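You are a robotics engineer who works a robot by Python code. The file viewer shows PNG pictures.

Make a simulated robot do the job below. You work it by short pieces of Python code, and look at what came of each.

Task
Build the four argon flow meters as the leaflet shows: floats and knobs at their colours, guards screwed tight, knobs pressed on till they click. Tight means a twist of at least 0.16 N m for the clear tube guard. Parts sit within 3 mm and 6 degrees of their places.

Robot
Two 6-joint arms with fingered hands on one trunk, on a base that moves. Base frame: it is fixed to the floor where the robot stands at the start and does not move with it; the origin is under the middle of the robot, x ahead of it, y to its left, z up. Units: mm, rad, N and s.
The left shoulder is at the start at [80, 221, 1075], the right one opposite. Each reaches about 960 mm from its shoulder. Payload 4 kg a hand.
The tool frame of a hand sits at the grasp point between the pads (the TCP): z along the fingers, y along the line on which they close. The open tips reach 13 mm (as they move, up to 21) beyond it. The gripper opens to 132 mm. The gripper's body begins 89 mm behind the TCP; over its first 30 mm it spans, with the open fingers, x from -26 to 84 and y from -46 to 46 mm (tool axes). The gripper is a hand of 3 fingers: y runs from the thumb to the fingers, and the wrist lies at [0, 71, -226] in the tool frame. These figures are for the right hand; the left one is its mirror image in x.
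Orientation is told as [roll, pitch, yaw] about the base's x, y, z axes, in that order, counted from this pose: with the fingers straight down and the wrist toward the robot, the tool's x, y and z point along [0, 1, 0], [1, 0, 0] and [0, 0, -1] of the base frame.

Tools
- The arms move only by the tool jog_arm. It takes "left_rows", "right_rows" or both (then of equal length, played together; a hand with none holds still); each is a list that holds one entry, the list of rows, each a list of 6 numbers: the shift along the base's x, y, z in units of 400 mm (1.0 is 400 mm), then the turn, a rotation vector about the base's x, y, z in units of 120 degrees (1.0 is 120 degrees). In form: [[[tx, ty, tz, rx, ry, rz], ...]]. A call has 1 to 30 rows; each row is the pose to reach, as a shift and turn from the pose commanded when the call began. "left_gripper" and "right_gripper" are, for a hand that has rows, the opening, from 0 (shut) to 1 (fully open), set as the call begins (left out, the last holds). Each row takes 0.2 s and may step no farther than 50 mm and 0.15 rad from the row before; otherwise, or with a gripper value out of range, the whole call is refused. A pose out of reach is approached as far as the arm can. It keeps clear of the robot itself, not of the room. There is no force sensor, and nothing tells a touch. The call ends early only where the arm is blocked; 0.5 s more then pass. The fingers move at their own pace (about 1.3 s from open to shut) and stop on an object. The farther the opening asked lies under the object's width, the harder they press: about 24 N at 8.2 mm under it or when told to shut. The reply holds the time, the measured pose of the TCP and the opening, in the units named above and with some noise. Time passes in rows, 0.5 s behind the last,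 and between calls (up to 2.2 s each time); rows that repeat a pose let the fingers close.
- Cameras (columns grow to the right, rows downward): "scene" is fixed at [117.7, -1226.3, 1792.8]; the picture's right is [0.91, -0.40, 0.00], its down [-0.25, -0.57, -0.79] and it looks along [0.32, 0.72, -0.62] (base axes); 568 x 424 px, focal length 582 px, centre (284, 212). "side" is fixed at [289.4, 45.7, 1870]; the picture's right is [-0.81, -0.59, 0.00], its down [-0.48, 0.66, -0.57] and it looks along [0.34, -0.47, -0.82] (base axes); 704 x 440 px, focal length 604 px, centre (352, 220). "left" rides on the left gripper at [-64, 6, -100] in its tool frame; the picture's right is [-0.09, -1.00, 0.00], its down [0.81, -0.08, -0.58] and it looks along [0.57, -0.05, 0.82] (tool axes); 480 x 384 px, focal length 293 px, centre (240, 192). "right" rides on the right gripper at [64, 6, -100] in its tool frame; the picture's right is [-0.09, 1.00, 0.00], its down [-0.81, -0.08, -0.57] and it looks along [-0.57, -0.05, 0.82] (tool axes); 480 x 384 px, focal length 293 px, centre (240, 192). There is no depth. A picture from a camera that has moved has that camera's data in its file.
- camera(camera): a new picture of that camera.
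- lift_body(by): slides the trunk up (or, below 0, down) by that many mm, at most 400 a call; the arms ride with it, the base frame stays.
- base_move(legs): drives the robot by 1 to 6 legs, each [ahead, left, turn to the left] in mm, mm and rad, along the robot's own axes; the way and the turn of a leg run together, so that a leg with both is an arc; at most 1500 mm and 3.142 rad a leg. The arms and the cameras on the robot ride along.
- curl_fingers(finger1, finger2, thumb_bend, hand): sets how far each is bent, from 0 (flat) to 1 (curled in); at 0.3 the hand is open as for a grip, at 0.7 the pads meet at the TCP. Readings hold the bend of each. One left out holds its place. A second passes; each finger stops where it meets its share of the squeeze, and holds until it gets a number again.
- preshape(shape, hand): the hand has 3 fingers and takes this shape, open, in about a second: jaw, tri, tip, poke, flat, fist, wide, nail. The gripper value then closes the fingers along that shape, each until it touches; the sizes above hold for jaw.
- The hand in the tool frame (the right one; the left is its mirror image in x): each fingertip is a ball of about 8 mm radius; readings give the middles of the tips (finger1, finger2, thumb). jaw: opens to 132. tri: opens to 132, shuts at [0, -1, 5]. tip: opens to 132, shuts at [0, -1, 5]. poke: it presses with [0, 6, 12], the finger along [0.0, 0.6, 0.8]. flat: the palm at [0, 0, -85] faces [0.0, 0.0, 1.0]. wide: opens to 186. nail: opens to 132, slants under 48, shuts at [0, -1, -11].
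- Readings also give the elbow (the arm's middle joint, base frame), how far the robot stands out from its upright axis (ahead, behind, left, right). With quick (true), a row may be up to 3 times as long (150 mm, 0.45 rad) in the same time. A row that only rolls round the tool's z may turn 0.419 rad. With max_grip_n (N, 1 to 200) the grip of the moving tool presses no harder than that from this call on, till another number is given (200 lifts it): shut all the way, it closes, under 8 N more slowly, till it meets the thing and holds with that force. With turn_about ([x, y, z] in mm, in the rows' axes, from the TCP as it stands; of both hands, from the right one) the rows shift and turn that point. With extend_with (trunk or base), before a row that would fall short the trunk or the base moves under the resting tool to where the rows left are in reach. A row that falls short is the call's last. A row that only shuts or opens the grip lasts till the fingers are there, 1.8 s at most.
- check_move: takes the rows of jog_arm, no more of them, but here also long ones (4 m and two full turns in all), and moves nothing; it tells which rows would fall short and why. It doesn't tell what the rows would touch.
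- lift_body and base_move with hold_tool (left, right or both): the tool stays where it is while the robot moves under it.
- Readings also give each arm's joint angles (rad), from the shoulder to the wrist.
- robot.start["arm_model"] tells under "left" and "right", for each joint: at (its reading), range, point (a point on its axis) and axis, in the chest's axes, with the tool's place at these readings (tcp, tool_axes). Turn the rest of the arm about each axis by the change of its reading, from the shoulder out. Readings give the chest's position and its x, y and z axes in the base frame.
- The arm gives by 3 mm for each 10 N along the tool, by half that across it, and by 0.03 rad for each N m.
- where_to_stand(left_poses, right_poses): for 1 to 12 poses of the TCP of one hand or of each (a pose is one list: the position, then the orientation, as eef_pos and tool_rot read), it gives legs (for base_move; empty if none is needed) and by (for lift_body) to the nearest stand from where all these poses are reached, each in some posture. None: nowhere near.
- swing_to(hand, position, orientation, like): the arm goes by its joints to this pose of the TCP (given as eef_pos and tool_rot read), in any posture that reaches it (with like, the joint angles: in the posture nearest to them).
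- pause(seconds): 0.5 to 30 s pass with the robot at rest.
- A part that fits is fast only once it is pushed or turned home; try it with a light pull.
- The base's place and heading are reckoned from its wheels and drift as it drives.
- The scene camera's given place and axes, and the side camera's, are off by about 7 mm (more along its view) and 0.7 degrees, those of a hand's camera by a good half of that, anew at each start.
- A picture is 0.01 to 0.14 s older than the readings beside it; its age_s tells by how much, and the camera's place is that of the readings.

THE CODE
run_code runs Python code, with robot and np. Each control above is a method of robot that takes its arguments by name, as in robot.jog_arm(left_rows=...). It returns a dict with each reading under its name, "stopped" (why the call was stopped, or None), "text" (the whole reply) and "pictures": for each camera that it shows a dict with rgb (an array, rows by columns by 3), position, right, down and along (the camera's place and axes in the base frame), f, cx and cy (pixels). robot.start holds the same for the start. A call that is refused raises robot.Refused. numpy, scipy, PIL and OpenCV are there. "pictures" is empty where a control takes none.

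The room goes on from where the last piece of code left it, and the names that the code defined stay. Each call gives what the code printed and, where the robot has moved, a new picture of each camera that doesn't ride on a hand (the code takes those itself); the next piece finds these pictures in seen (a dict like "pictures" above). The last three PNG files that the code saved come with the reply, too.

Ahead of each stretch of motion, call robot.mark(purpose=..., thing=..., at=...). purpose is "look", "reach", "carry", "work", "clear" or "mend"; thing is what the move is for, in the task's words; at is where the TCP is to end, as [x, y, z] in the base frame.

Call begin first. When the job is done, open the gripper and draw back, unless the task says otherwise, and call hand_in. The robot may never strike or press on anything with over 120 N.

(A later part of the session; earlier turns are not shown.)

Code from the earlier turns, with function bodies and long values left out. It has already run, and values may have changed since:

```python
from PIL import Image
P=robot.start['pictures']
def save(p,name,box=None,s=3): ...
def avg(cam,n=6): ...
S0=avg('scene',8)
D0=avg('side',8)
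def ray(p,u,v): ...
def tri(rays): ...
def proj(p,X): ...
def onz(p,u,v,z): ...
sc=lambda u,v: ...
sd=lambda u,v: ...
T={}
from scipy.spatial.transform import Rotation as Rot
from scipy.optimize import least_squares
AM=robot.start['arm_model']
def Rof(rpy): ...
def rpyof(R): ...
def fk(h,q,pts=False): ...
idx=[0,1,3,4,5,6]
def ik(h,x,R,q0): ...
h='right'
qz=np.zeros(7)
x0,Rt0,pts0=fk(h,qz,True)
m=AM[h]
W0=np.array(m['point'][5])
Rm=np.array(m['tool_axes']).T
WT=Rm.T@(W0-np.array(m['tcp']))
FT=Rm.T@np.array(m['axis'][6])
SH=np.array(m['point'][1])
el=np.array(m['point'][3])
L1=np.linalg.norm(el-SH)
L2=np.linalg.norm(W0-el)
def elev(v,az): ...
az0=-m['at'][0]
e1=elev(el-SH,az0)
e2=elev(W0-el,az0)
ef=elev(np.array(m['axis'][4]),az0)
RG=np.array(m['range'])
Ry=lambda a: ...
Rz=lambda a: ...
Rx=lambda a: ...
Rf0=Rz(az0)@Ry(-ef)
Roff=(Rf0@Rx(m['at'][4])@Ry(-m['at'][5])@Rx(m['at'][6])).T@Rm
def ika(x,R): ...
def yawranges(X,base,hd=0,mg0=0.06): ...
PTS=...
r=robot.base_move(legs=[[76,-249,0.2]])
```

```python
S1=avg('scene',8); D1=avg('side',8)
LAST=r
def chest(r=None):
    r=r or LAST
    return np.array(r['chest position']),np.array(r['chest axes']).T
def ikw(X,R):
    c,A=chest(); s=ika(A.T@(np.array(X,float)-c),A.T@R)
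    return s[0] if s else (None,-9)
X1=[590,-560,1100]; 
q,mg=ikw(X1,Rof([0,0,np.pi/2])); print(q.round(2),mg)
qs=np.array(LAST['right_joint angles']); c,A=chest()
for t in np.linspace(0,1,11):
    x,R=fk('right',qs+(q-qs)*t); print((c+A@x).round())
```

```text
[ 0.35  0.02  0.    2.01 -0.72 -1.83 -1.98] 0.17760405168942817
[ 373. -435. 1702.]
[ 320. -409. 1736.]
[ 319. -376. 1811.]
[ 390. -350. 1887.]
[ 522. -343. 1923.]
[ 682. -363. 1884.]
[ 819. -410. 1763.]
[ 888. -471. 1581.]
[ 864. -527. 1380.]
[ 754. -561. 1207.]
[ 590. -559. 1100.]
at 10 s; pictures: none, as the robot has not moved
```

```python
robot.mark(purpose='reach',thing='flow tube',at=[659,-469,945])
try:
    r=robot.swing_to(hand='right',position=X1,orientation=[0,0,np.pi/2],like=[float(v) for v in q]); LAST=r; print(r['text'])
except robot.Refused as e: print('refused',e)
```

```text
time_s: 19.8
left_eef_pos: [769.5, 129.1, 1049.5]
left_tool_rot: [-0.001, -0.497, 0.206]
left_finger_gap: 131.9
left_shape: jaw
left_bend: [0.3, 0.3, 0.3]
left_fingertips: [[-11.8, 74.2, 5.1], [12.6, 74.3, 5.9], [0.7, -74.5, 4.5]]
left_joint angles: [0.0, 0.644, 0.0, 0.977, 0.0, -1.82, 0.0]
left_elbow: [387.6, 49.5, 1304.1]
right_eef_pos: [590.8, -560.1, 1098.9]
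right_tool_rot: [0.003, -0.001, 1.569]
right_finger_gap: 132.1
right_shape: jaw
right_bend: [0.3, 0.3, 0.3]
right_fingertips: [[11.9, 73.7, 5.0], [-11.2, 73.7, 5.2], [0.8, -74.6, 4.0]]
right_joint angles: [0.354, 0.019, 0.0, 2.019, -0.717, -1.836, -1.986]
right_elbow: [268.7, -440.8, 1205.5]
trunk travel left (down, up): [-833.0, 7.0]
robot x, y, heading: [98.9, -235.6, 0.209]
stands out: [807.0, 290.0, 292.0, 504.0]
chest position: [105.5, -235.4, 1580.9]
chest axes: [[0.9789, 0.2042, -0.0027], [-0.2042, 0.9789, 0.0003], [0.0027, 0.0002, 1.0]]
at 20 s; pictures: scene, side
```

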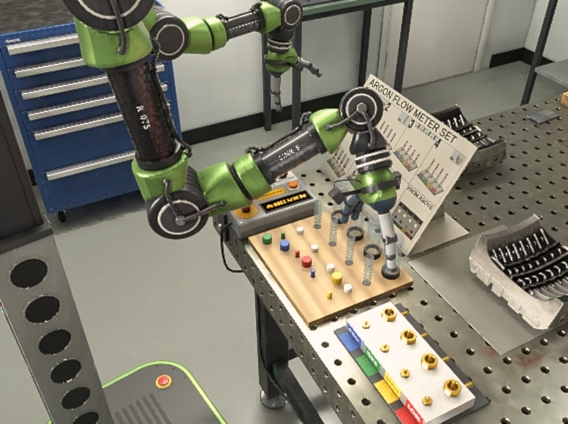

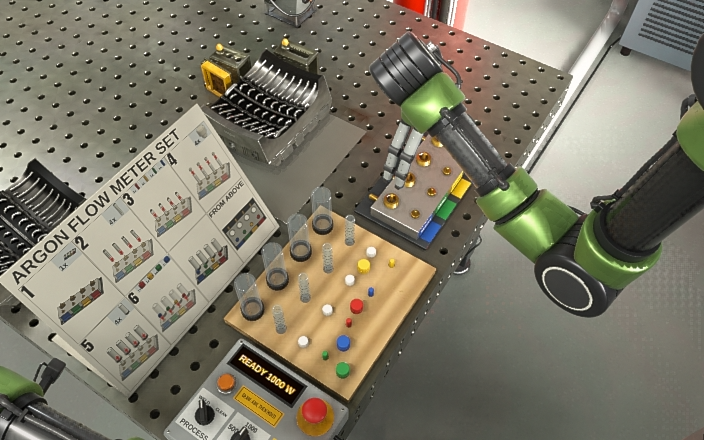

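```python
rc=robot.camera(camera='right'); print(rc.keys()); print({k:v for k,v in rc['pictures']['right'].items() if k!='rgb'})
ps=[robot.camera(camera='right')['pictures']['right'] for _ in range(5)]
print(np.array([np.r_[p['position'],p['along'],p['right']] for p in ps]))
VIEWS={}
def look(name,n=6):
    p=avg('right',n); p['r']={k:v for k,v in LAST.items() if k not in('pictures','text')}; VIEWS[name]=p; return p
p=look('v0'); save(p,'a.png',None,3)
```

```text
dict_keys(['stopped', 'text', 'taken', 'pictures'])
{'position': array([ 525.6, -554.4, 1200.1]), 'right': array([0.0935, 0.9957, 0.0014]), 'down': array([ 0.8168, -0.0776,  0.5717]), 'along': array([ 0.5693, -0.0523, -0.8205]), 'f': 293.3, 'cx': 240.0, 'cy': 192.0, 'age_s': 0.028}
[[ 5.2560e+02 -5.5440e+02  1.2001e+03  5.6930e-01 -5.2300e-02 -8.2050e-01
   9.3500e-02  9.9570e-01  1.4000e-03]
 [ 5.2560e+02 -5.5440e+02  1.2001e+03  5.6930e-01 -5.2300e-02 -8.2050e-01
   9.3500e-02  9.9570e-01  1.4000e-03]
 [ 5.2560e+02 -5.5440e+02  1.2001e+03  5.6930e-01 -5.2300e-02 -8.2050e-01
   9.3500e-02  9.9570e-01  1.4000e-03]
 [ 5.2560e+02 -5.5440e+02  1.2001e+03  5.6930e-01 -5.2300e-02 -8.2050e-01
   9.3500e-02  9.9570e-01  1.4000e-03]
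 [ 5.2560e+02 -5.5440e+02  1.2001e+03  5.6930e-01 -5.2300e-02 -8.2050e-01
   9.3500e-02  9.9570e-01  1.4000e-03]]
at 20 s; pictures: a.png
```

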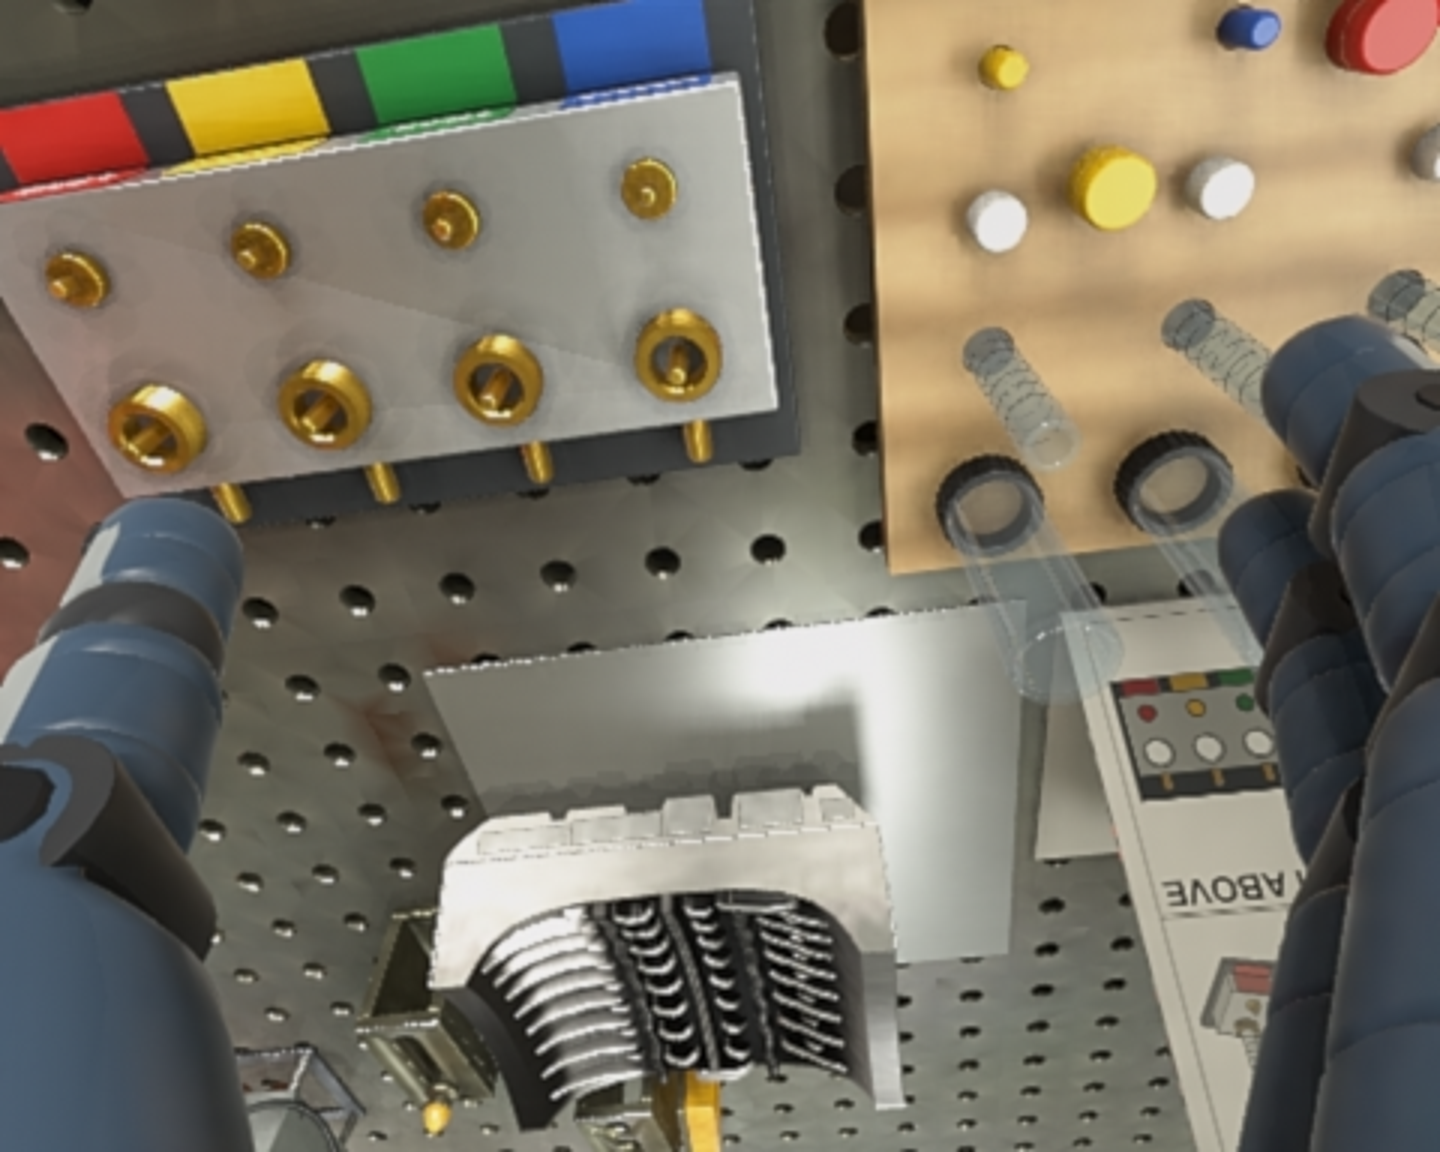

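```python
from scipy.interpolate import PchipInterpolator
CMD={'x':np.array(X1,float),'R':Rof([0,0,np.pi/2])}
def yawR(deg): return Rof([0,0,np.radians(deg)])
def mkpath(wps,step=32,rstep=0.11,nmin=2,ease=True):
    "wps: list of (x,R or None); smooth path from CMD"
    xs=[CMD['x']];rv=[np.zeros(3)];Rp=CMD['R']
    for x,R in wps:
        R=Rp if R is None else R;Rp=R
        xs.append(np.array(x,float));rv.append(Rot.from_matrix(R@CMD['R'].T).as_rotvec())
    xs=np.array(xs);rv=np.array(rv)
    seg=np.maximum(np.linalg.norm(np.diff(xs,axis=0),axis=1)/step,np.linalg.norm(np.diff(rv,axis=0),axis=1)/rstep)+1e-6
    s=np.r_[0,np.cumsum(seg)];f=PchipInterpolator(s,np.c_[xs,rv])
    n=max(nmin,int(np.ceil(s[-1]*(1.15 if ease else 1)-1e-3)))
    while True:
        t=np.arange(1,n+1)/n
        if ease: t=0.45*t+0.55*(t*t*(3-2*t))
        Q=f(t*s[-1]);D=np.diff(np.vstack([np.r_[xs[0],0,0,0],Q]),axis=0)
        if np.linalg.norm(D[:,:3],axis=1).max()<48 and np.linalg.norm(D[:,3:],axis=1).max()<max(0.145,rstep*1.3): break
        n+=1
    return [(a[:3],Rot.from_rotvec(a[3:]).as_matrix()@CMD['R']) for a in Q]
LOG=[]
def play(poses,grip=None,force=None,quiet=False):
    global LAST
    mg=min(ikw(x,R)[1] for x,R in poses)
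    assert mg>0.02,('margin',mg)
    assert len(poses)<=30,len(poses)
    rows=[[float(v) for v in np.r_[(x-CMD['x'])/400,Rot.from_matrix(R@CMD['R'].T).as_rotvec()/np.radians(120)]] for x,R in poses]
    kw={}
    if grip is not None: kw['right_gripper']=float(np.clip(grip/132,0,1))
    if force is not None: kw['max_grip_n']=force
    r=robot.jog_arm(right_rows=[rows],**kw);LAST=r
    CMD['x'],CMD['R']=np.array(poses[-1][0],float),poses[-1][1]
    e=np.array(r['right_eef_pos'])-CMD['x'];er=Rot.from_matrix(Rof(r['right_tool_rot'])@CMD['R'].T).as_rotvec()
    LOG.append((CMD['x'].copy(),CMD['R'].copy(),e,er))
    if not quiet or r['stopped']: print(f"t={r['time_s']} n={len(rows)} cmd={CMD['x'].round(1)} err={e.round(1)} rot={er.round(3)} gap={r['right_finger_gap']} mg={mg:.2f}",'STOP '+str(r['stopped']) if r['stopped'] else '')
    return r
def go(*wps,grip=None,force=None,quiet=False,**kw):
    wps=[(w,None) if np.ndim(w[0])==0 else w for w in wps]
    return play(mkpath(wps,**kw),grip,force,quiet)
def look(name,n=6):
    p=avg('right',n); p['r']={k:v for k,v in LAST.items() if k not in('pictures','text')}; p['cmd']=(CMD['x'].copy(),CMD['R'].copy()); VIEWS[name]=p; return p
p=look('v0')
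for k,(u,v),z in [('tb4',(988,352),879),('tt4',(1053,441),958),('sockB',(677,364),910),('sockR',(152,435),910),('cap4',(999,224),891),('g4',(992,512),895),('knobY',(1115,192),897)]:
    print(k,onz(p,u/3,v/3,z).round(1),T[k].round(1))
```

```text
tb4 [ 655.2 -464.4  879. ] [ 659.4 -469.1  881.2]
tt4 [ 653.5 -464.7  958. ] [ 659.3 -468.7  959. ]
sockB [ 637.  -579.3  910. ] [ 641.7 -583.2  909.3]
sockR [ 645.7 -771.3  910. ] [ 651.1 -777.9  909.8]
cap4 [ 605.8 -467.6  891. ] [ 610.9 -471.1  891.5]
g4 [ 716.4 -461.9  895. ] [ 722.4 -465.6  896.8]
knobY [ 597.8 -432.9  897. ] [ 603.2 -435.4  896.7]
at 20 s; pictures: none, as the robot has not moved
```

```python
robot.mark(purpose='reach',thing='flow tube',at=[656,-464,945])
r=robot.preshape(shape='tri',hand='right'); LAST=r; print(r['right_fingertips'],r['right_bend'],r['time_s'])
r=go([656,-464,1000],grip=48)
print(r['right_fingertips'],r['right_bend'])
p=look('v1'); save(p,'a.png',None,3)
```

```text
[[11.9, 73.7, 5.0], [-11.2, 73.7, 5.2], [0.8, -74.6, 4.0]] [0.3, 0.3, 0.3] 20.7
t=22.5 n=6 cmd=[ 656. -464. 1000.] err=[-1.   0.4 -1. ] rot=[-0.001  0.003 -0.002] gap=44.6 mg=0.18 
[[12.5, 28.9, 4.3], [-11.6, 29.3, 4.2], [-0.8, -27.8, 2.6]] [0.57, 0.57, 0.57]
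at 23 s; pictures: scene, side, a.png
```

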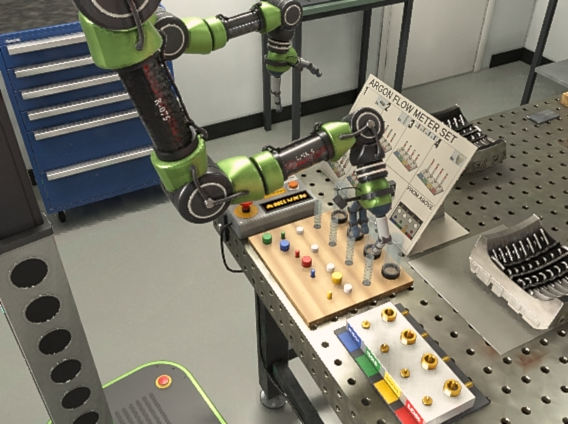

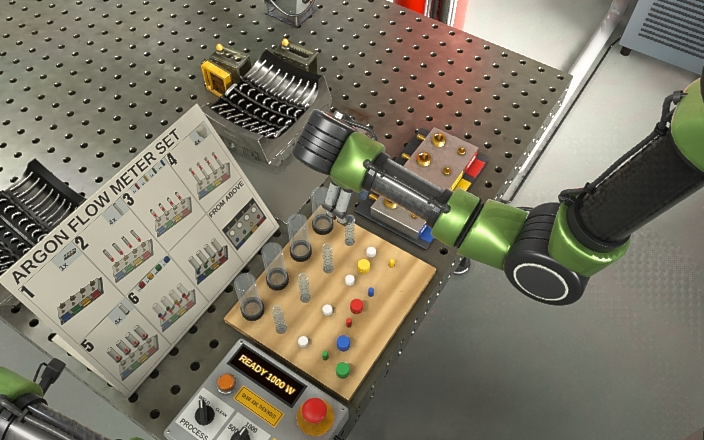

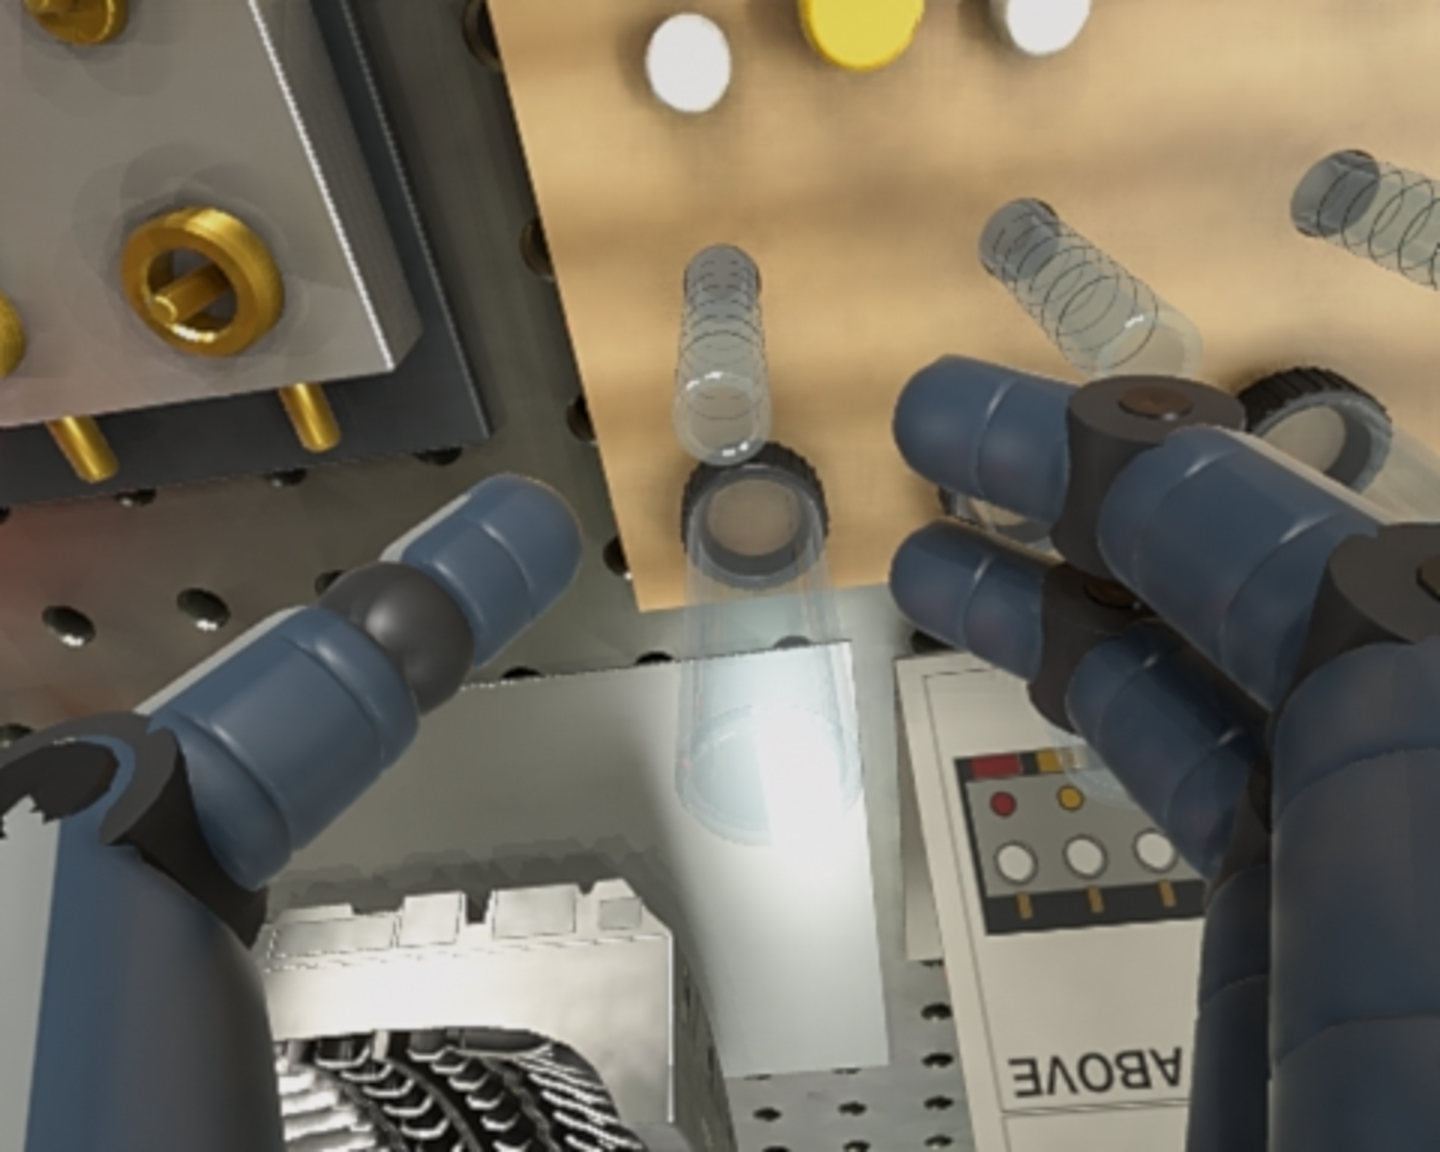

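```python
from PIL import ImageDraw
from scipy.ndimage import map_coordinates, gaussian_filter
# nominal hand camera in the tool frame
def camtool(p):
    r=p['r'];R=Rof(r['right_tool_rot']);x=np.array(r['right_eef_pos'])
    C=np.c_[p['right'],p['down'],p['along']]
    return R.T@(p['position']-x),R.T@C
for k in VIEWS:
    a,B=camtool(VIEWS[k]);print(k,a.round(2),B.T.round(4).tolist())
    x,R=VIEWS[k]['cmd'];p=VIEWS[k];print('  vs cmd',(R.T@(p['position']-x)).round(2),(R.T@np.c_[p['right'],p['down'],p['along']]).T.round(4).tolist())
p=P['right'];R=Rof(robot.start['right_tool_rot']);print(R.T@(p['position']-robot.start['right_eef_pos']),(R.T@np.c_[p['right'],p['down'],p['along']]).T.round(4).tolist())
def circ(c,r,n=48,R=None):
    a=np.linspace(0,2*np.pi,n,endpoint=False);E=np.c_[np.cos(a),np.sin(a),0*a]*r
    return np.array(c,float)+(E if R is None else E@R.T)
def sph(o,c,r,n=48):
    d=np.array(c,float)-o;L=np.linalg.norm(d);d/=L;u=np.cross(d,[0.3,1,0.1]);u/=np.linalg.norm(u);v=np.cross(d,u)
    return circ(o+d*(L-r*r/L),r*np.sqrt(1-r*r/L/L),n,np.c_[u,v,d])
def show(p,curves=(),box=None,s=3,name='a.png',gain=None,dots=True,ret=False):
    rgb=p['rgb'];box=box or (0,0,rgb.shape[1],rgb.shape[0]);box=tuple(int(b) for b in box)
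    im=Image.fromarray(rgb).crop(box)
    if gain:
        a=np.asarray(im).astype(float);lo,hi=np.percentile(a,1),np.percentile(a,99.5);im=Image.fromarray((np.clip((a-lo)/(hi-lo),0,1)**gain*255).astype(np.uint8))
    im=im.resize((int(im.width*s),int(im.height*s)),Image.BICUBIC);d=ImageDraw.Draw(im)
    for X,col in curves:
        X=np.atleast_2d(X);uv=((proj(p,X) if X.shape[1]==3 else X)-box[:2])*s
        for u,v in uv: d.ellipse([u-1.1,v-1.1,u+1.1,v+1.1],fill=col)
    if ret: return im
    im.save(name)
def tile(ims,name='a.png',cols=None):
    cols=cols or len(ims);w=max(i.width for i in ims);h_=max(i.height for i in ims);rows=-(-len(ims)//cols)
    o=Image.new('RGB',(w*cols,h_*rows))
    for i,m_ in enumerate(ims): o.paste(m_,((i%cols)*w,(i//cols)*h_))
    o.save(name)
for k,nm,box in(('v0','a.png',(0,90,480,230)),('v1','b.png',(120,100,370,240))):
    p=VIEWS[k];r=p['r'];R=Rof(r['right_tool_rot']);x=np.array(r['right_eef_pos'])
    show(p,[(sph(p['position'],x+R@np.array(t),8),'red') for t in r['right_fingertips']],box,3 if k=='v0' else 6,nm)
```

```text
v0 [  65.51    5.68 -101.  ] [[-0.0917, 0.9959, -0.0007], [-0.8152, -0.0756, -0.5742], [-0.5719, -0.0521, 0.8187]]
  vs cmd [  64.4    5.6 -100.1] [[-0.0935, 0.9957, -0.0014], [-0.8168, -0.0776, -0.5717], [-0.5693, -0.0523, 0.8205]]
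v1 [  64.41    5.28 -100.81] [[-0.0908, 0.9959, -0.0028], [-0.8148, -0.0759, -0.5747], [-0.5725, -0.05, 0.8183]]
  vs cmd [  65.1    5.9 -100. ] [[-0.0926, 0.9957, -0.0015], [-0.8164, -0.0768, -0.5723], [-0.57, -0.0518, 0.82]]
[ 64.10504705   5.43718602 -99.34701782] [[-0.0907, 0.9959, -0.0008], [-0.8144, -0.0746, -0.5756], [-0.5733, -0.0516, 0.8177]]
at 23 s; pictures: a.png, b.png
```

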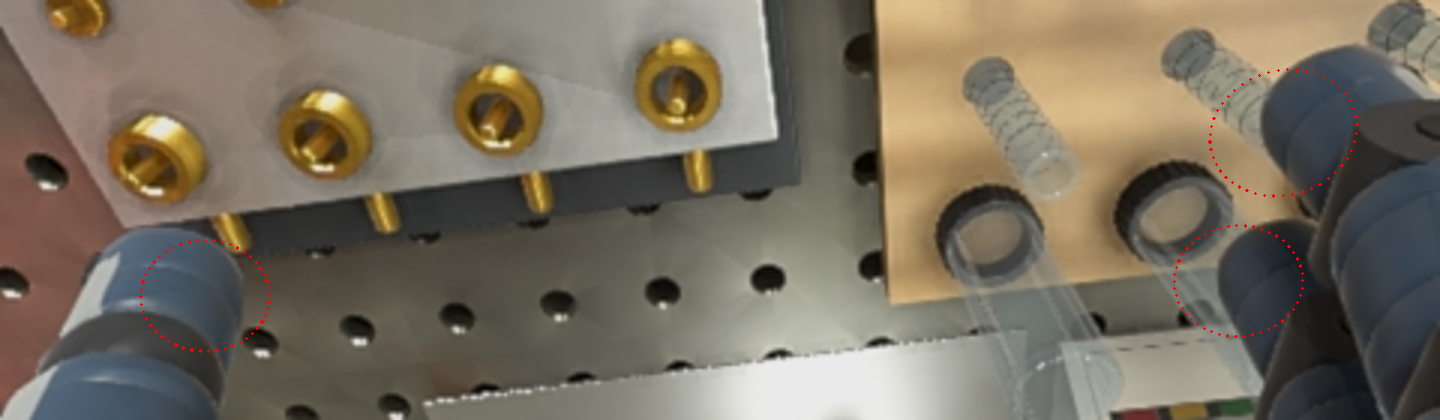

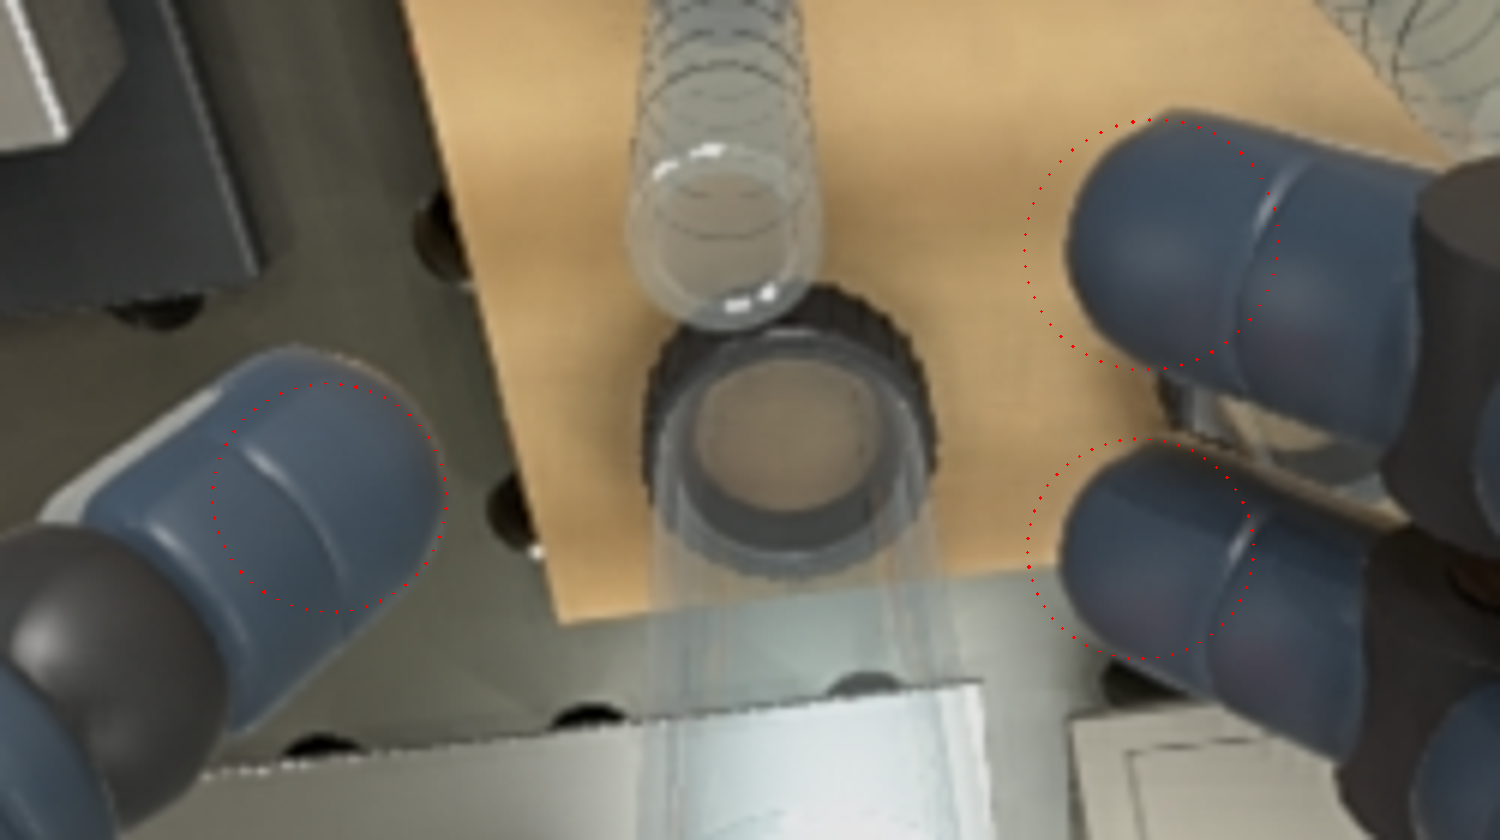

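```python
CAMP=np.array([64.4,5.6,-100.1]); al=np.array([-0.5715,-0.0517,0.819]); al/=np.linalg.norm(al)
rt=np.array([-0.0917,0.9958,-0.001]); rt-=al*(rt@al); rt/=np.linalg.norm(rt); CAMR=np.c_[rt,np.cross(al,rt),al]
CAL=np.zeros(6)   # shift (tool axes, mm), rotation (tool axes, rad)
def toolpose(p):
    C=np.c_[p['right'],p['down'],p['along']];U,_,Vt=np.linalg.svd(C);C=U@Vt
    R=C@CAMR.T;return p['position']-R@CAMP,R
def cor(p,cal=None,dp=None):
    cal=CAL if cal is None else cal
    x,R=toolpose(p)
    if dp is not None: x=x+dp[:3];R=Rot.from_rotvec(dp[3:]).as_matrix()@R
    C=R@Rot.from_rotvec(cal[3:]).as_matrix()@CAMR
    o=dict(p);o.update(position=x+R@(CAMP+cal[:3]),right=C[:,0],down=C[:,1],along=C[:,2],tx=x,tR=R);return o
def corf(p,c):
    C=Rot.from_rotvec(c[3:]).as_matrix()@np.c_[p['right'],p['down'],p['along']]
    o=dict(p);o.update(position=p['position']+c[:3],right=C[:,0],down=C[:,1],along=C[:,2]);return o
show(VIEWS['v0'],box=(190,40,420,260),s=6,name='a.png')
show(VIEWS['v1'],box=(0,0,240,220),s=6,name='b.png')
show(VIEWS['v1'],box=(200,0,480,310),s=5,name='c.png')
```

```text
at 23 s; pictures: a.png, b.png, c.png
```

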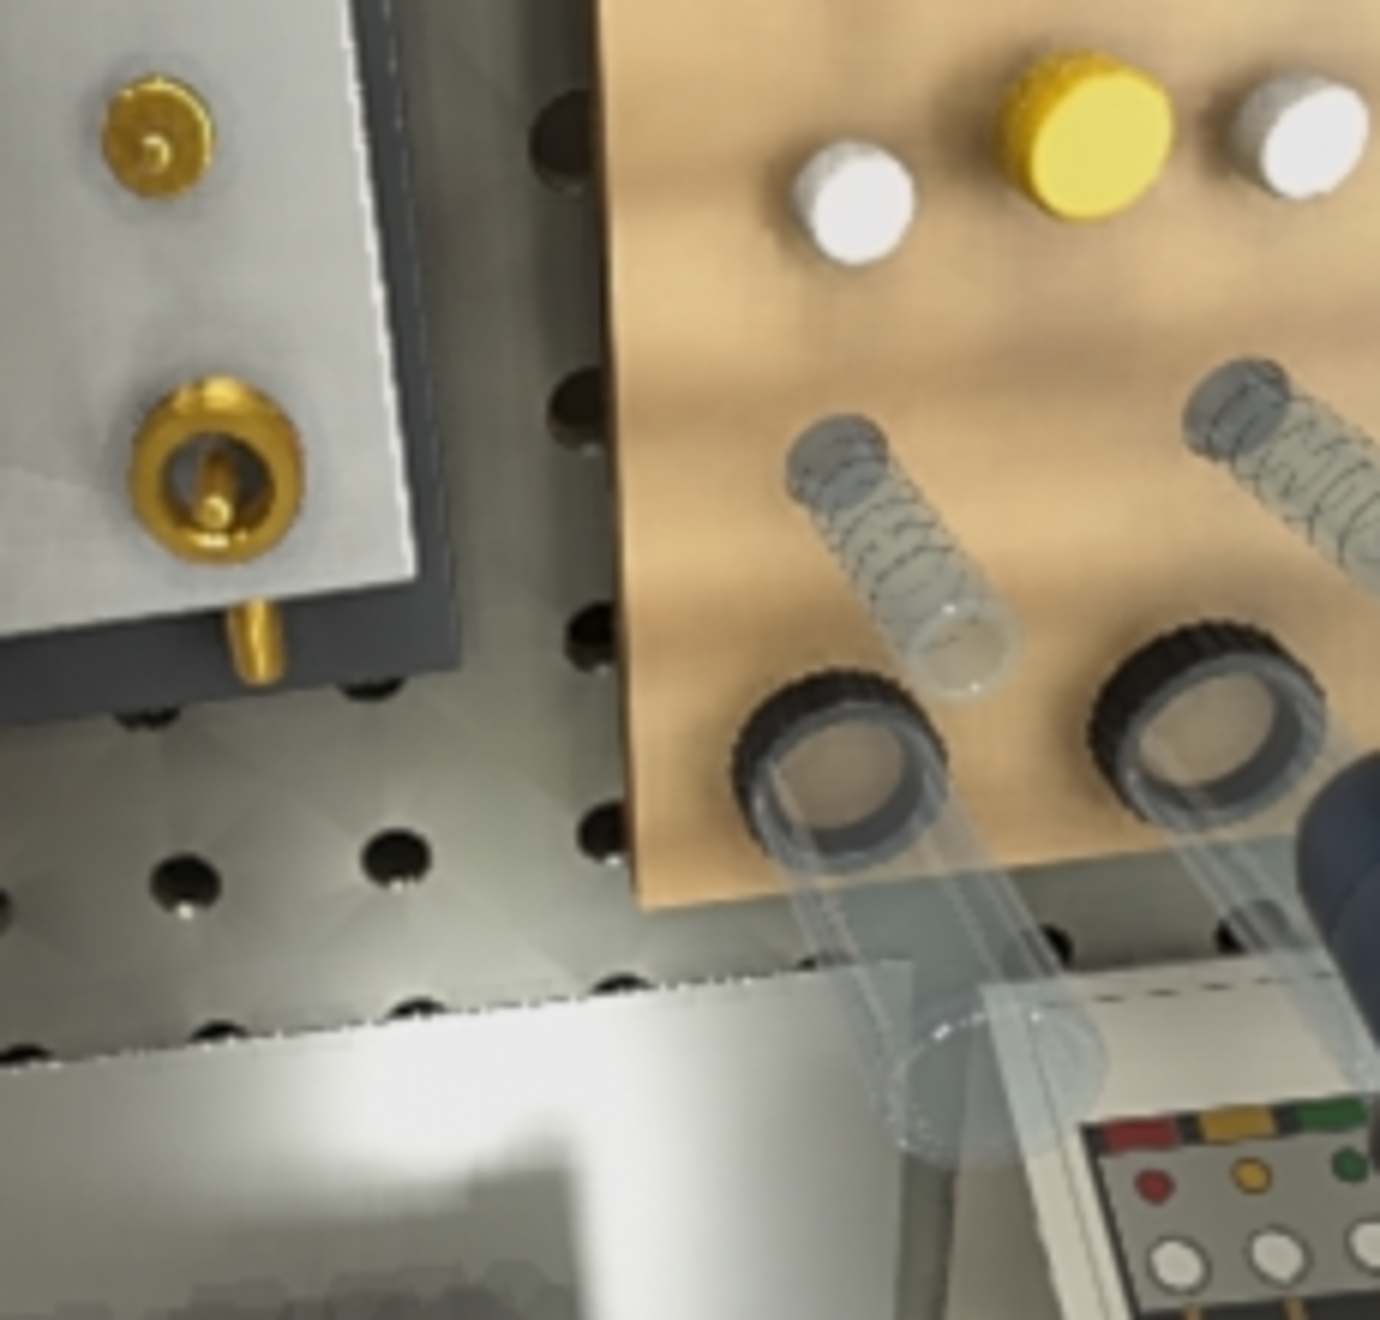

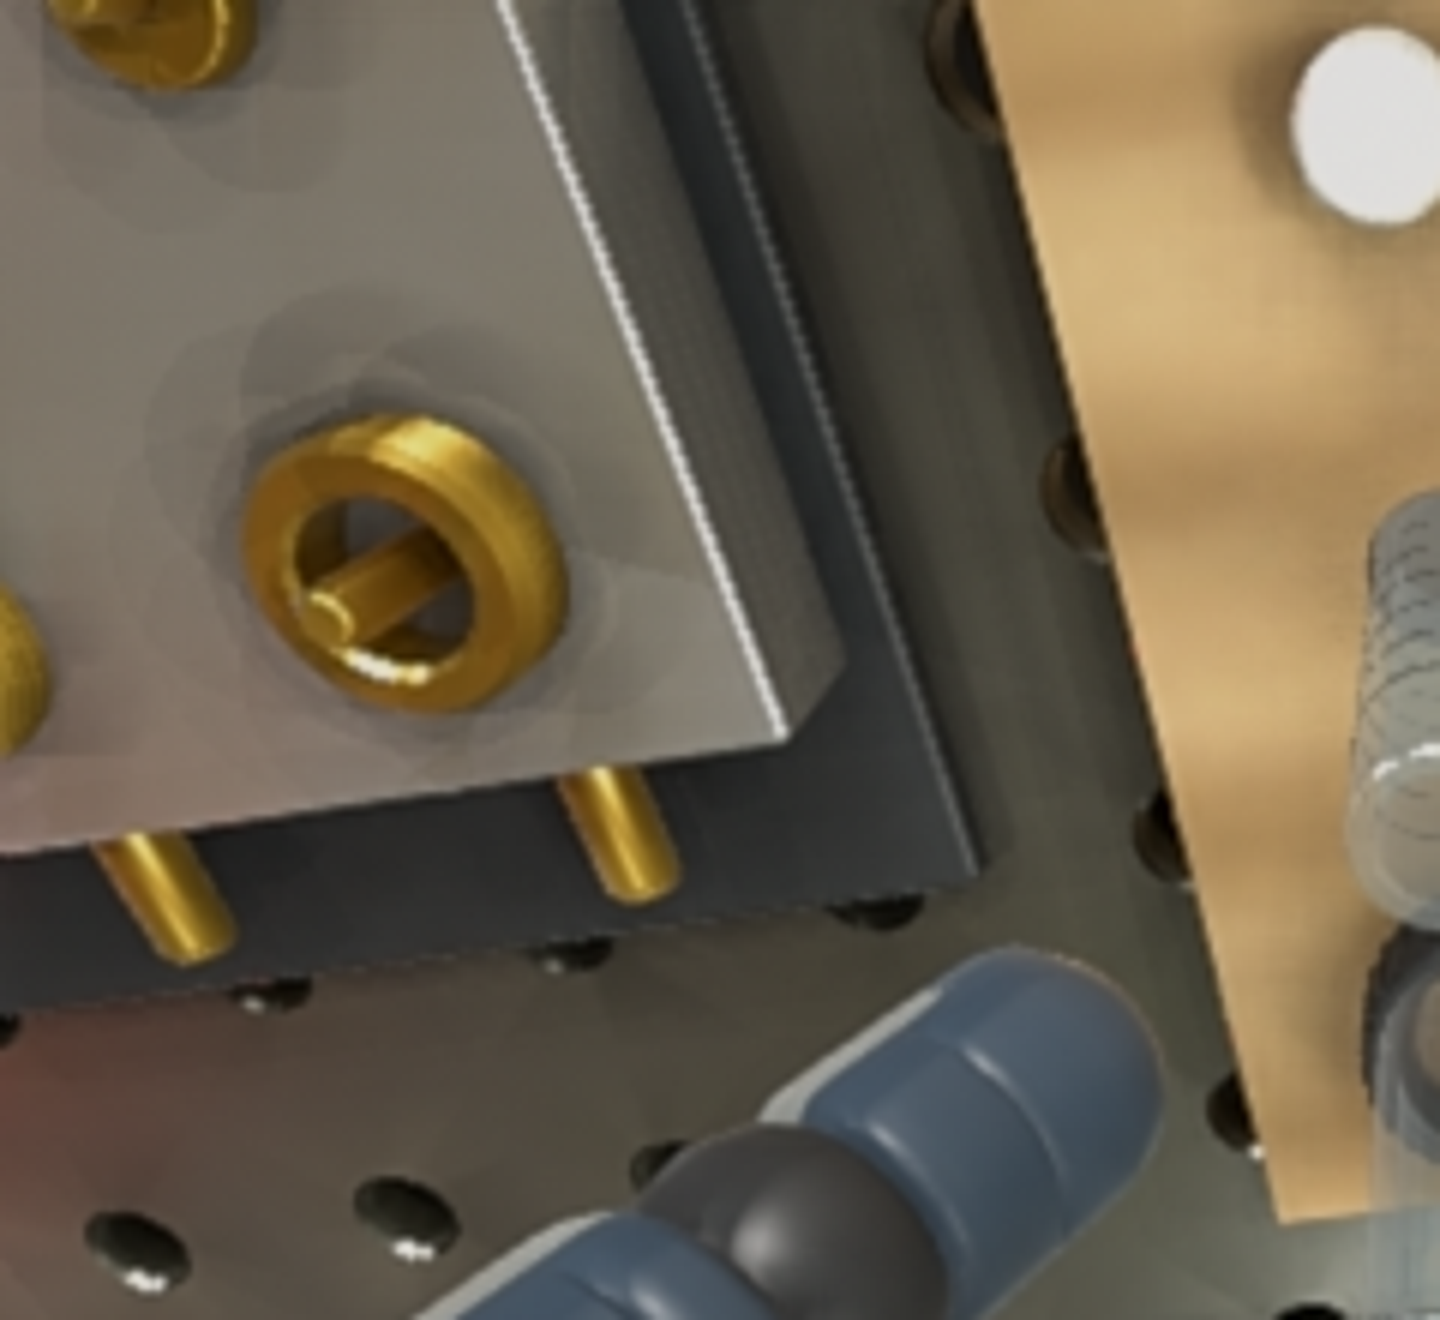

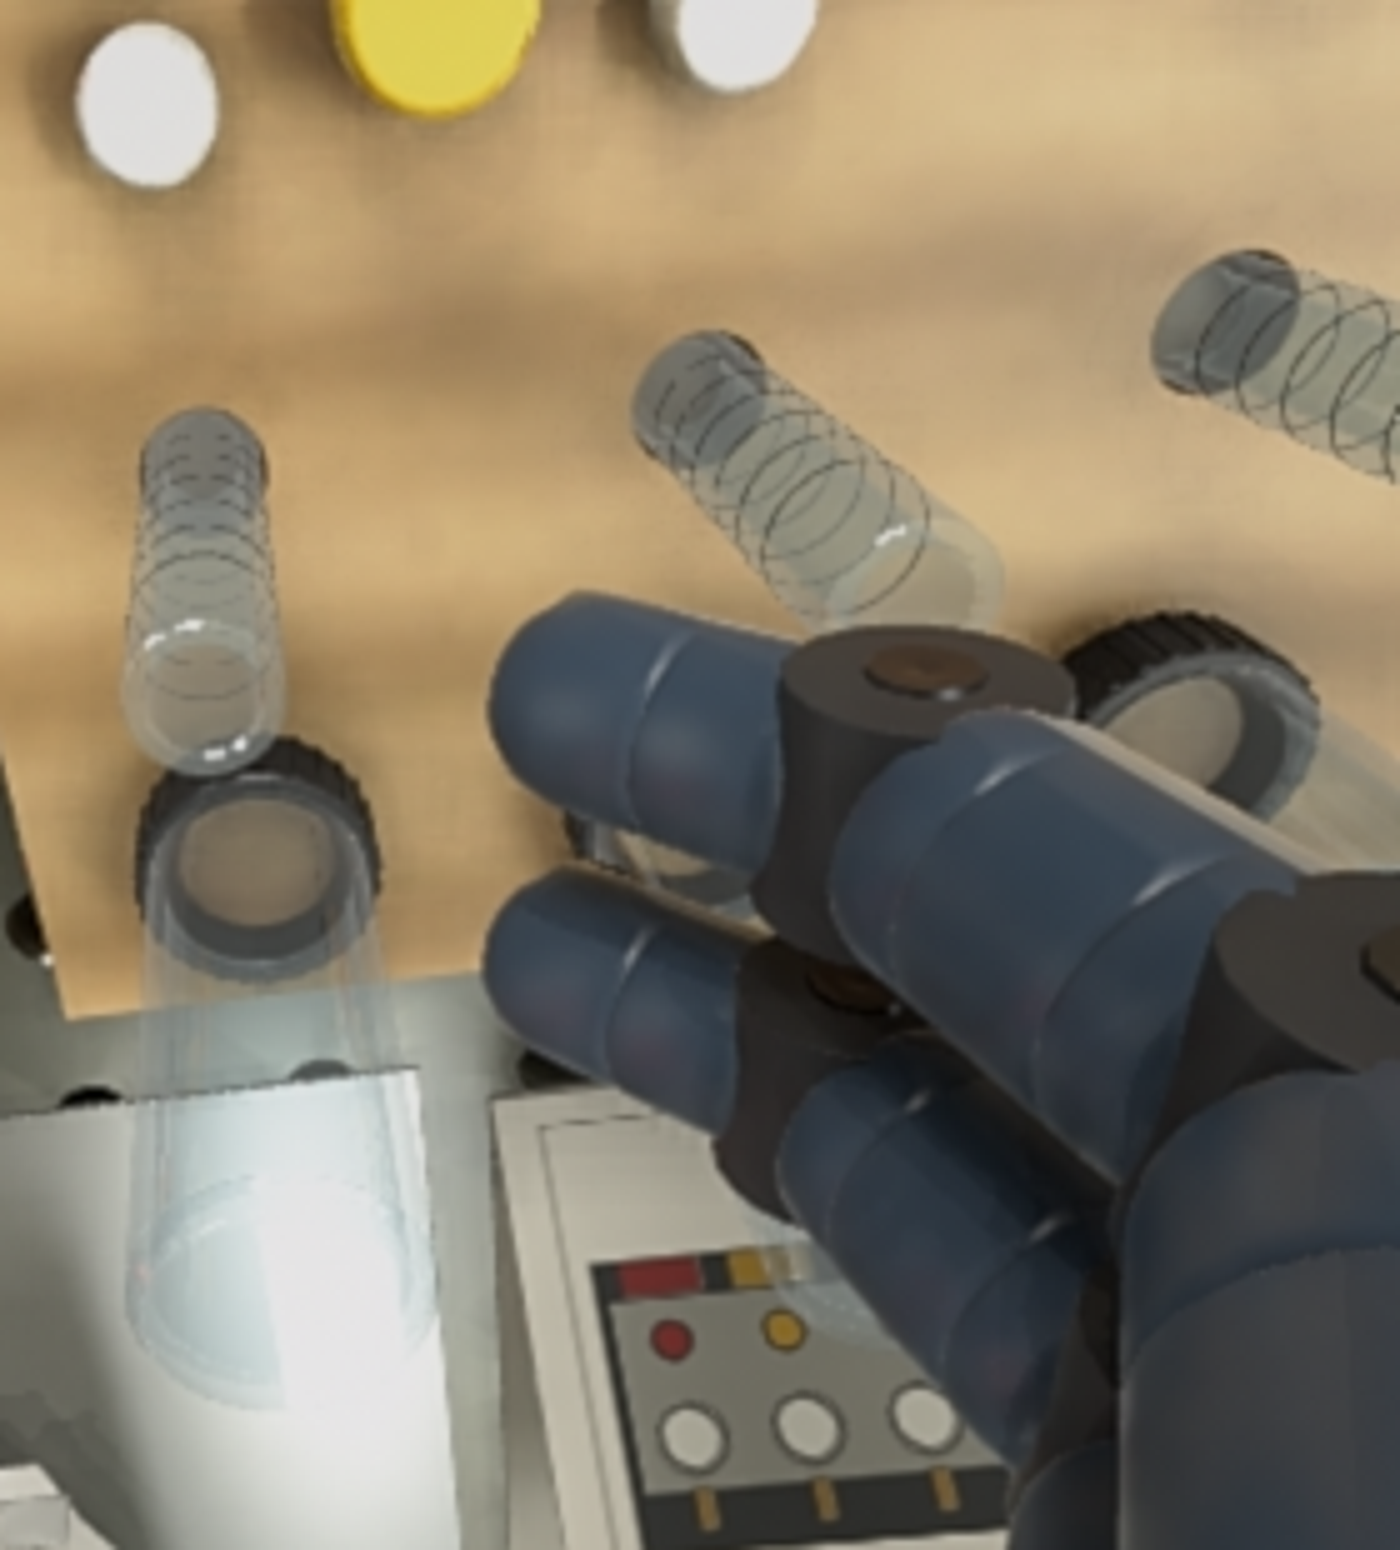

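```python
OBS=[]  # (view, feature, u, v, sigma)
def add(view,box,s,d,sig=0.4):
    for k,(u,v) in d.items(): OBS.append((view,k,box[0]+u/s,box[1]+v/s,sig))
add('v0',(190,40),6,dict(bdFR=(642,911),blkFL=(417,577),plate=(460,665),sheet=(912,960),lf=(982,985),dotR=(1154,1186),dotY=(1251,1175),w1=(1177,1265),w2=(1278,1253),pinB=(213,514),sockB=(216,488),cap4=(858,209),tb4=(837,464),tb3=(1237,409),tt4=(963,648),g4=(848,788),gt4=(997,1080)))
add('v0',(0,0),3,dict(tb2=(1396,297)),0.6)
add('v1',(0,0),6,dict(bdFR=(1280,1224),blkFL=(786,742),plate=(977,878),pinB=(327,618),sockB=(383,585)))
add('v1',(200,0),5,dict(cap4=(147,104),tb4=(204,472),tb3=(699,399),tb2=(1225,322),tt4=(204,697),sheet=(417,1068),lf=(491,1099),dotR=(671,1339),dotY=(784,1329),w1=(693,1437),w2=(809,1426),g4=(262,877),gt4=(284,1297)))
TIPS=[('v1',[12,29.1,4.3],120+1189/6,100+244/6),('v1',[-12,29.1,4.3],120+1170/6,100+551/6),('v1',[0,-28.5,3],120+308/6,100+476/6),
      ('v0',[12,74,5],1338/3,90+112/3),('v0',[-12,74,5],1283/3,90+275/3),('v0',[0,-75,4],172/3,90+287/3)]
SAMEZ=[['tb2','tb3','tb4','bdFR']]
VERT=[('tb4','tt4',0.7),('pinB','sockB',0.2),('g4','gt4',0.7)]
def ba(tipsig=3.0,verbose=True,posig=0.25,rotsig=0.0006):
    global CAL,PT,DP
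    vs=sorted({o[0] for o in OBS});fs=sorted({o[1] for o in OBS if sum(1 for b in OBS if b[1]==o[1])>1})
    X0=np.array([tri([ray(cor(VIEWS[o[0]]),o[2],o[3]) for o in OBS if o[1]==f])[0] for f in fs])
    byv={v:[o for o in OBS if o[0]==v and o[1] in fs] for v in vs}
    def res(w,detail=False):
        cal=w[:6]*np.r_[1,1,1,1e-3,1e-3,1e-3];dp=w[6:6+6*len(vs)].reshape(-1,6)*np.r_[1,1,1,1e-3,1e-3,1e-3];X=w[6+6*len(vs):].reshape(-1,3)
        out=[cal[:3]/5,cal[3:]/0.008,(dp[:,:3]/posig).ravel(),(dp[:,3:]/rotsig).ravel()];det=[]
        for i,v in enumerate(vs):
            c=cor(VIEWS[v],cal,dp[i]);ob=byv[v]
            if not ob: continue
            e=proj(c,X[[fs.index(o[1]) for o in ob]])-np.array([o[2:4] for o in ob])
            out.append((e/np.array([o[4] for o in ob])[:,None]).ravel());det+=[(v,o[1],a.round(1).tolist()) for o,a in zip(ob,e)]
        C=Rot.from_rotvec(cal[3:]).as_matrix()@CAMR;ct=dict(position=CAMP+cal[:3],right=C[:,0],down=C[:,1],along=C[:,2],f=293.3,cx=240,cy=192)
        for v,t,u,vv in TIPS:
            e=proj(ct,t)-[u,vv];out.append(e/tipsig);det.append((v,'tip',e.round(1).tolist()))
        for g in SAMEZ:
            z=X[[fs.index(k) for k in g if k in fs],2]
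            if len(z): out.append((z-z.mean())/0.2)
        for a,b,s in VERT:
            if a in fs and b in fs: out.append((X[fs.index(a),:2]-X[fs.index(b),:2])/s)
        return det if detail else np.concatenate(out)
    s=least_squares(res,np.r_[CAL*np.r_[1,1,1,1e3,1e3,1e3],np.zeros(6*len(vs)),X0.ravel()],loss='soft_l1',f_scale=2)
    CAL=s.x[:6]*np.r_[1,1,1,1e-3,1e-3,1e-3];DP=dict(zip(vs,s.x[6:6+6*len(vs)].reshape(-1,6)*np.r_[1,1,1,1e-3,1e-3,1e-3]));PT=dict(zip(fs,s.x[6+6*len(vs):].reshape(-1,3)))
    sd_=np.sqrt(np.diag(np.linalg.inv(s.jac.T@s.jac)))
    print('cal',s.x[:6].round(2),'+-',sd_[:6].round(2),'cost',round(s.cost,1))
    if verbose:
        for k in fs: print(k,PT[k].round(1))
        print([d for d in res(s.x,True) if max(map(abs,d[2]))>0.7])
ba()
```

```text
cal [-4.17 -0.98  5.76  1.47 -4.31  0.68] +- [0.76 0.63 0.96 3.13 4.2  4.28] cost 7.3
bdFR [ 763.2 -500.3  871. ]
blkFL [ 670.1 -546.5  888.8]
cap4 [ 612.7 -467.5  880.2]
dotR [ 827.8 -388.6  903.1]
dotY [ 826.7 -367.1  903.1]
g4 [ 725.  -461.1  886.2]
gt4 [ 724.6 -461.3  978.3]
lf [ 800.1 -417.1  860.5]
pinB [ 644.5 -580.9  911. ]
plate [ 704.3 -537.7  859.2]
sheet [ 797.6 -431.5  851.7]
sockB [ 644.5 -580.9  899.3]
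tb2 [ 654.6 -317.8  871. ]
tb3 [ 658.2 -391.4  871. ]
tb4 [ 662.  -464.8  871. ]
tt4 [ 662.3 -464.9  949. ]
w1 [ 837.6 -387.6  918.4]
w2 [ 834.5 -366.8  919.7]
[('v1', 'tip', [0.9, -2.4]), ('v0', 'tip', [-0.9, -0.6]), ('v0', 'tip', [-0.9, 0.8]), ('v0', 'tip', [1.2, 1.9])]
at 23 s; pictures: none, as the robot has not moved
```

```python
def radius(view,feat,u,v):
    c=cor(VIEWS[view]);X=PT[feat];return np.linalg.norm(onz(c,u,v,X[2])-X)
print('tube r',radius('v1','tt4',200+124/5,697/5),radius('v1','tt4',200+285/5,695/5),'inner',radius('v1','tt4',200+145/5,697/5))
print('hole r',radius('v1','tb4',200+139/5,472/5),radius('v1','tb4',200+269/5,472/5))
print('sock in',[round(radius('v1','sockB',u/6,v/6),2) for u,v in((292,565),(474,600),(372,492),(395,681))],'out',[round(radius('v1','sockB',u/6,v/6),2) for u,v in((242,545),(420,716),(520,610))])
print('guard r',radius('v1','gt4',200+128/5,1300/5),radius('v1','gt4',200+440/5,1295/5),'ring',radius('v1','g4',200+138/5,880/5),'in',radius('v1','g4',200+173/5,880/5))
print('cap r',radius('v1','cap4',200+77/5,104/5),radius('v1','cap4',200+218/5,104/5))
r=go([662.2,-467.2,941],step=22)
p=look('v2');c=cor(p)
show(c,[(circ(PT['tt4'],8.5),'red'),(circ(PT['tb4'],8.7),'lime')],name='a.png')
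```

```text
tube r 8.577197564472568 8.737920696135852 inner 6.319558558924775
hole r 9.678702852345786 9.929962254738431
sock in [np.float64(9.42), np.float64(9.72), np.float64(10.09), np.float64(11.28)] out [np.float64(14.46), np.float64(15.21), np.float64(14.61)]
guard r 18.12918888160841 17.86470745666861 ring 20.419219852819204 in 14.575315653803674
cap r 8.776398086060302 9.065128969319812
t=23.8 n=4 cmd=[ 662.2 -467.2  941. ] err=[-0.3 -0.2  0. ] rot=[ 0.001  0.005 -0.002] gap=47.6 mg=0.29
at 24 s; pictures: scene, side, a.png
```

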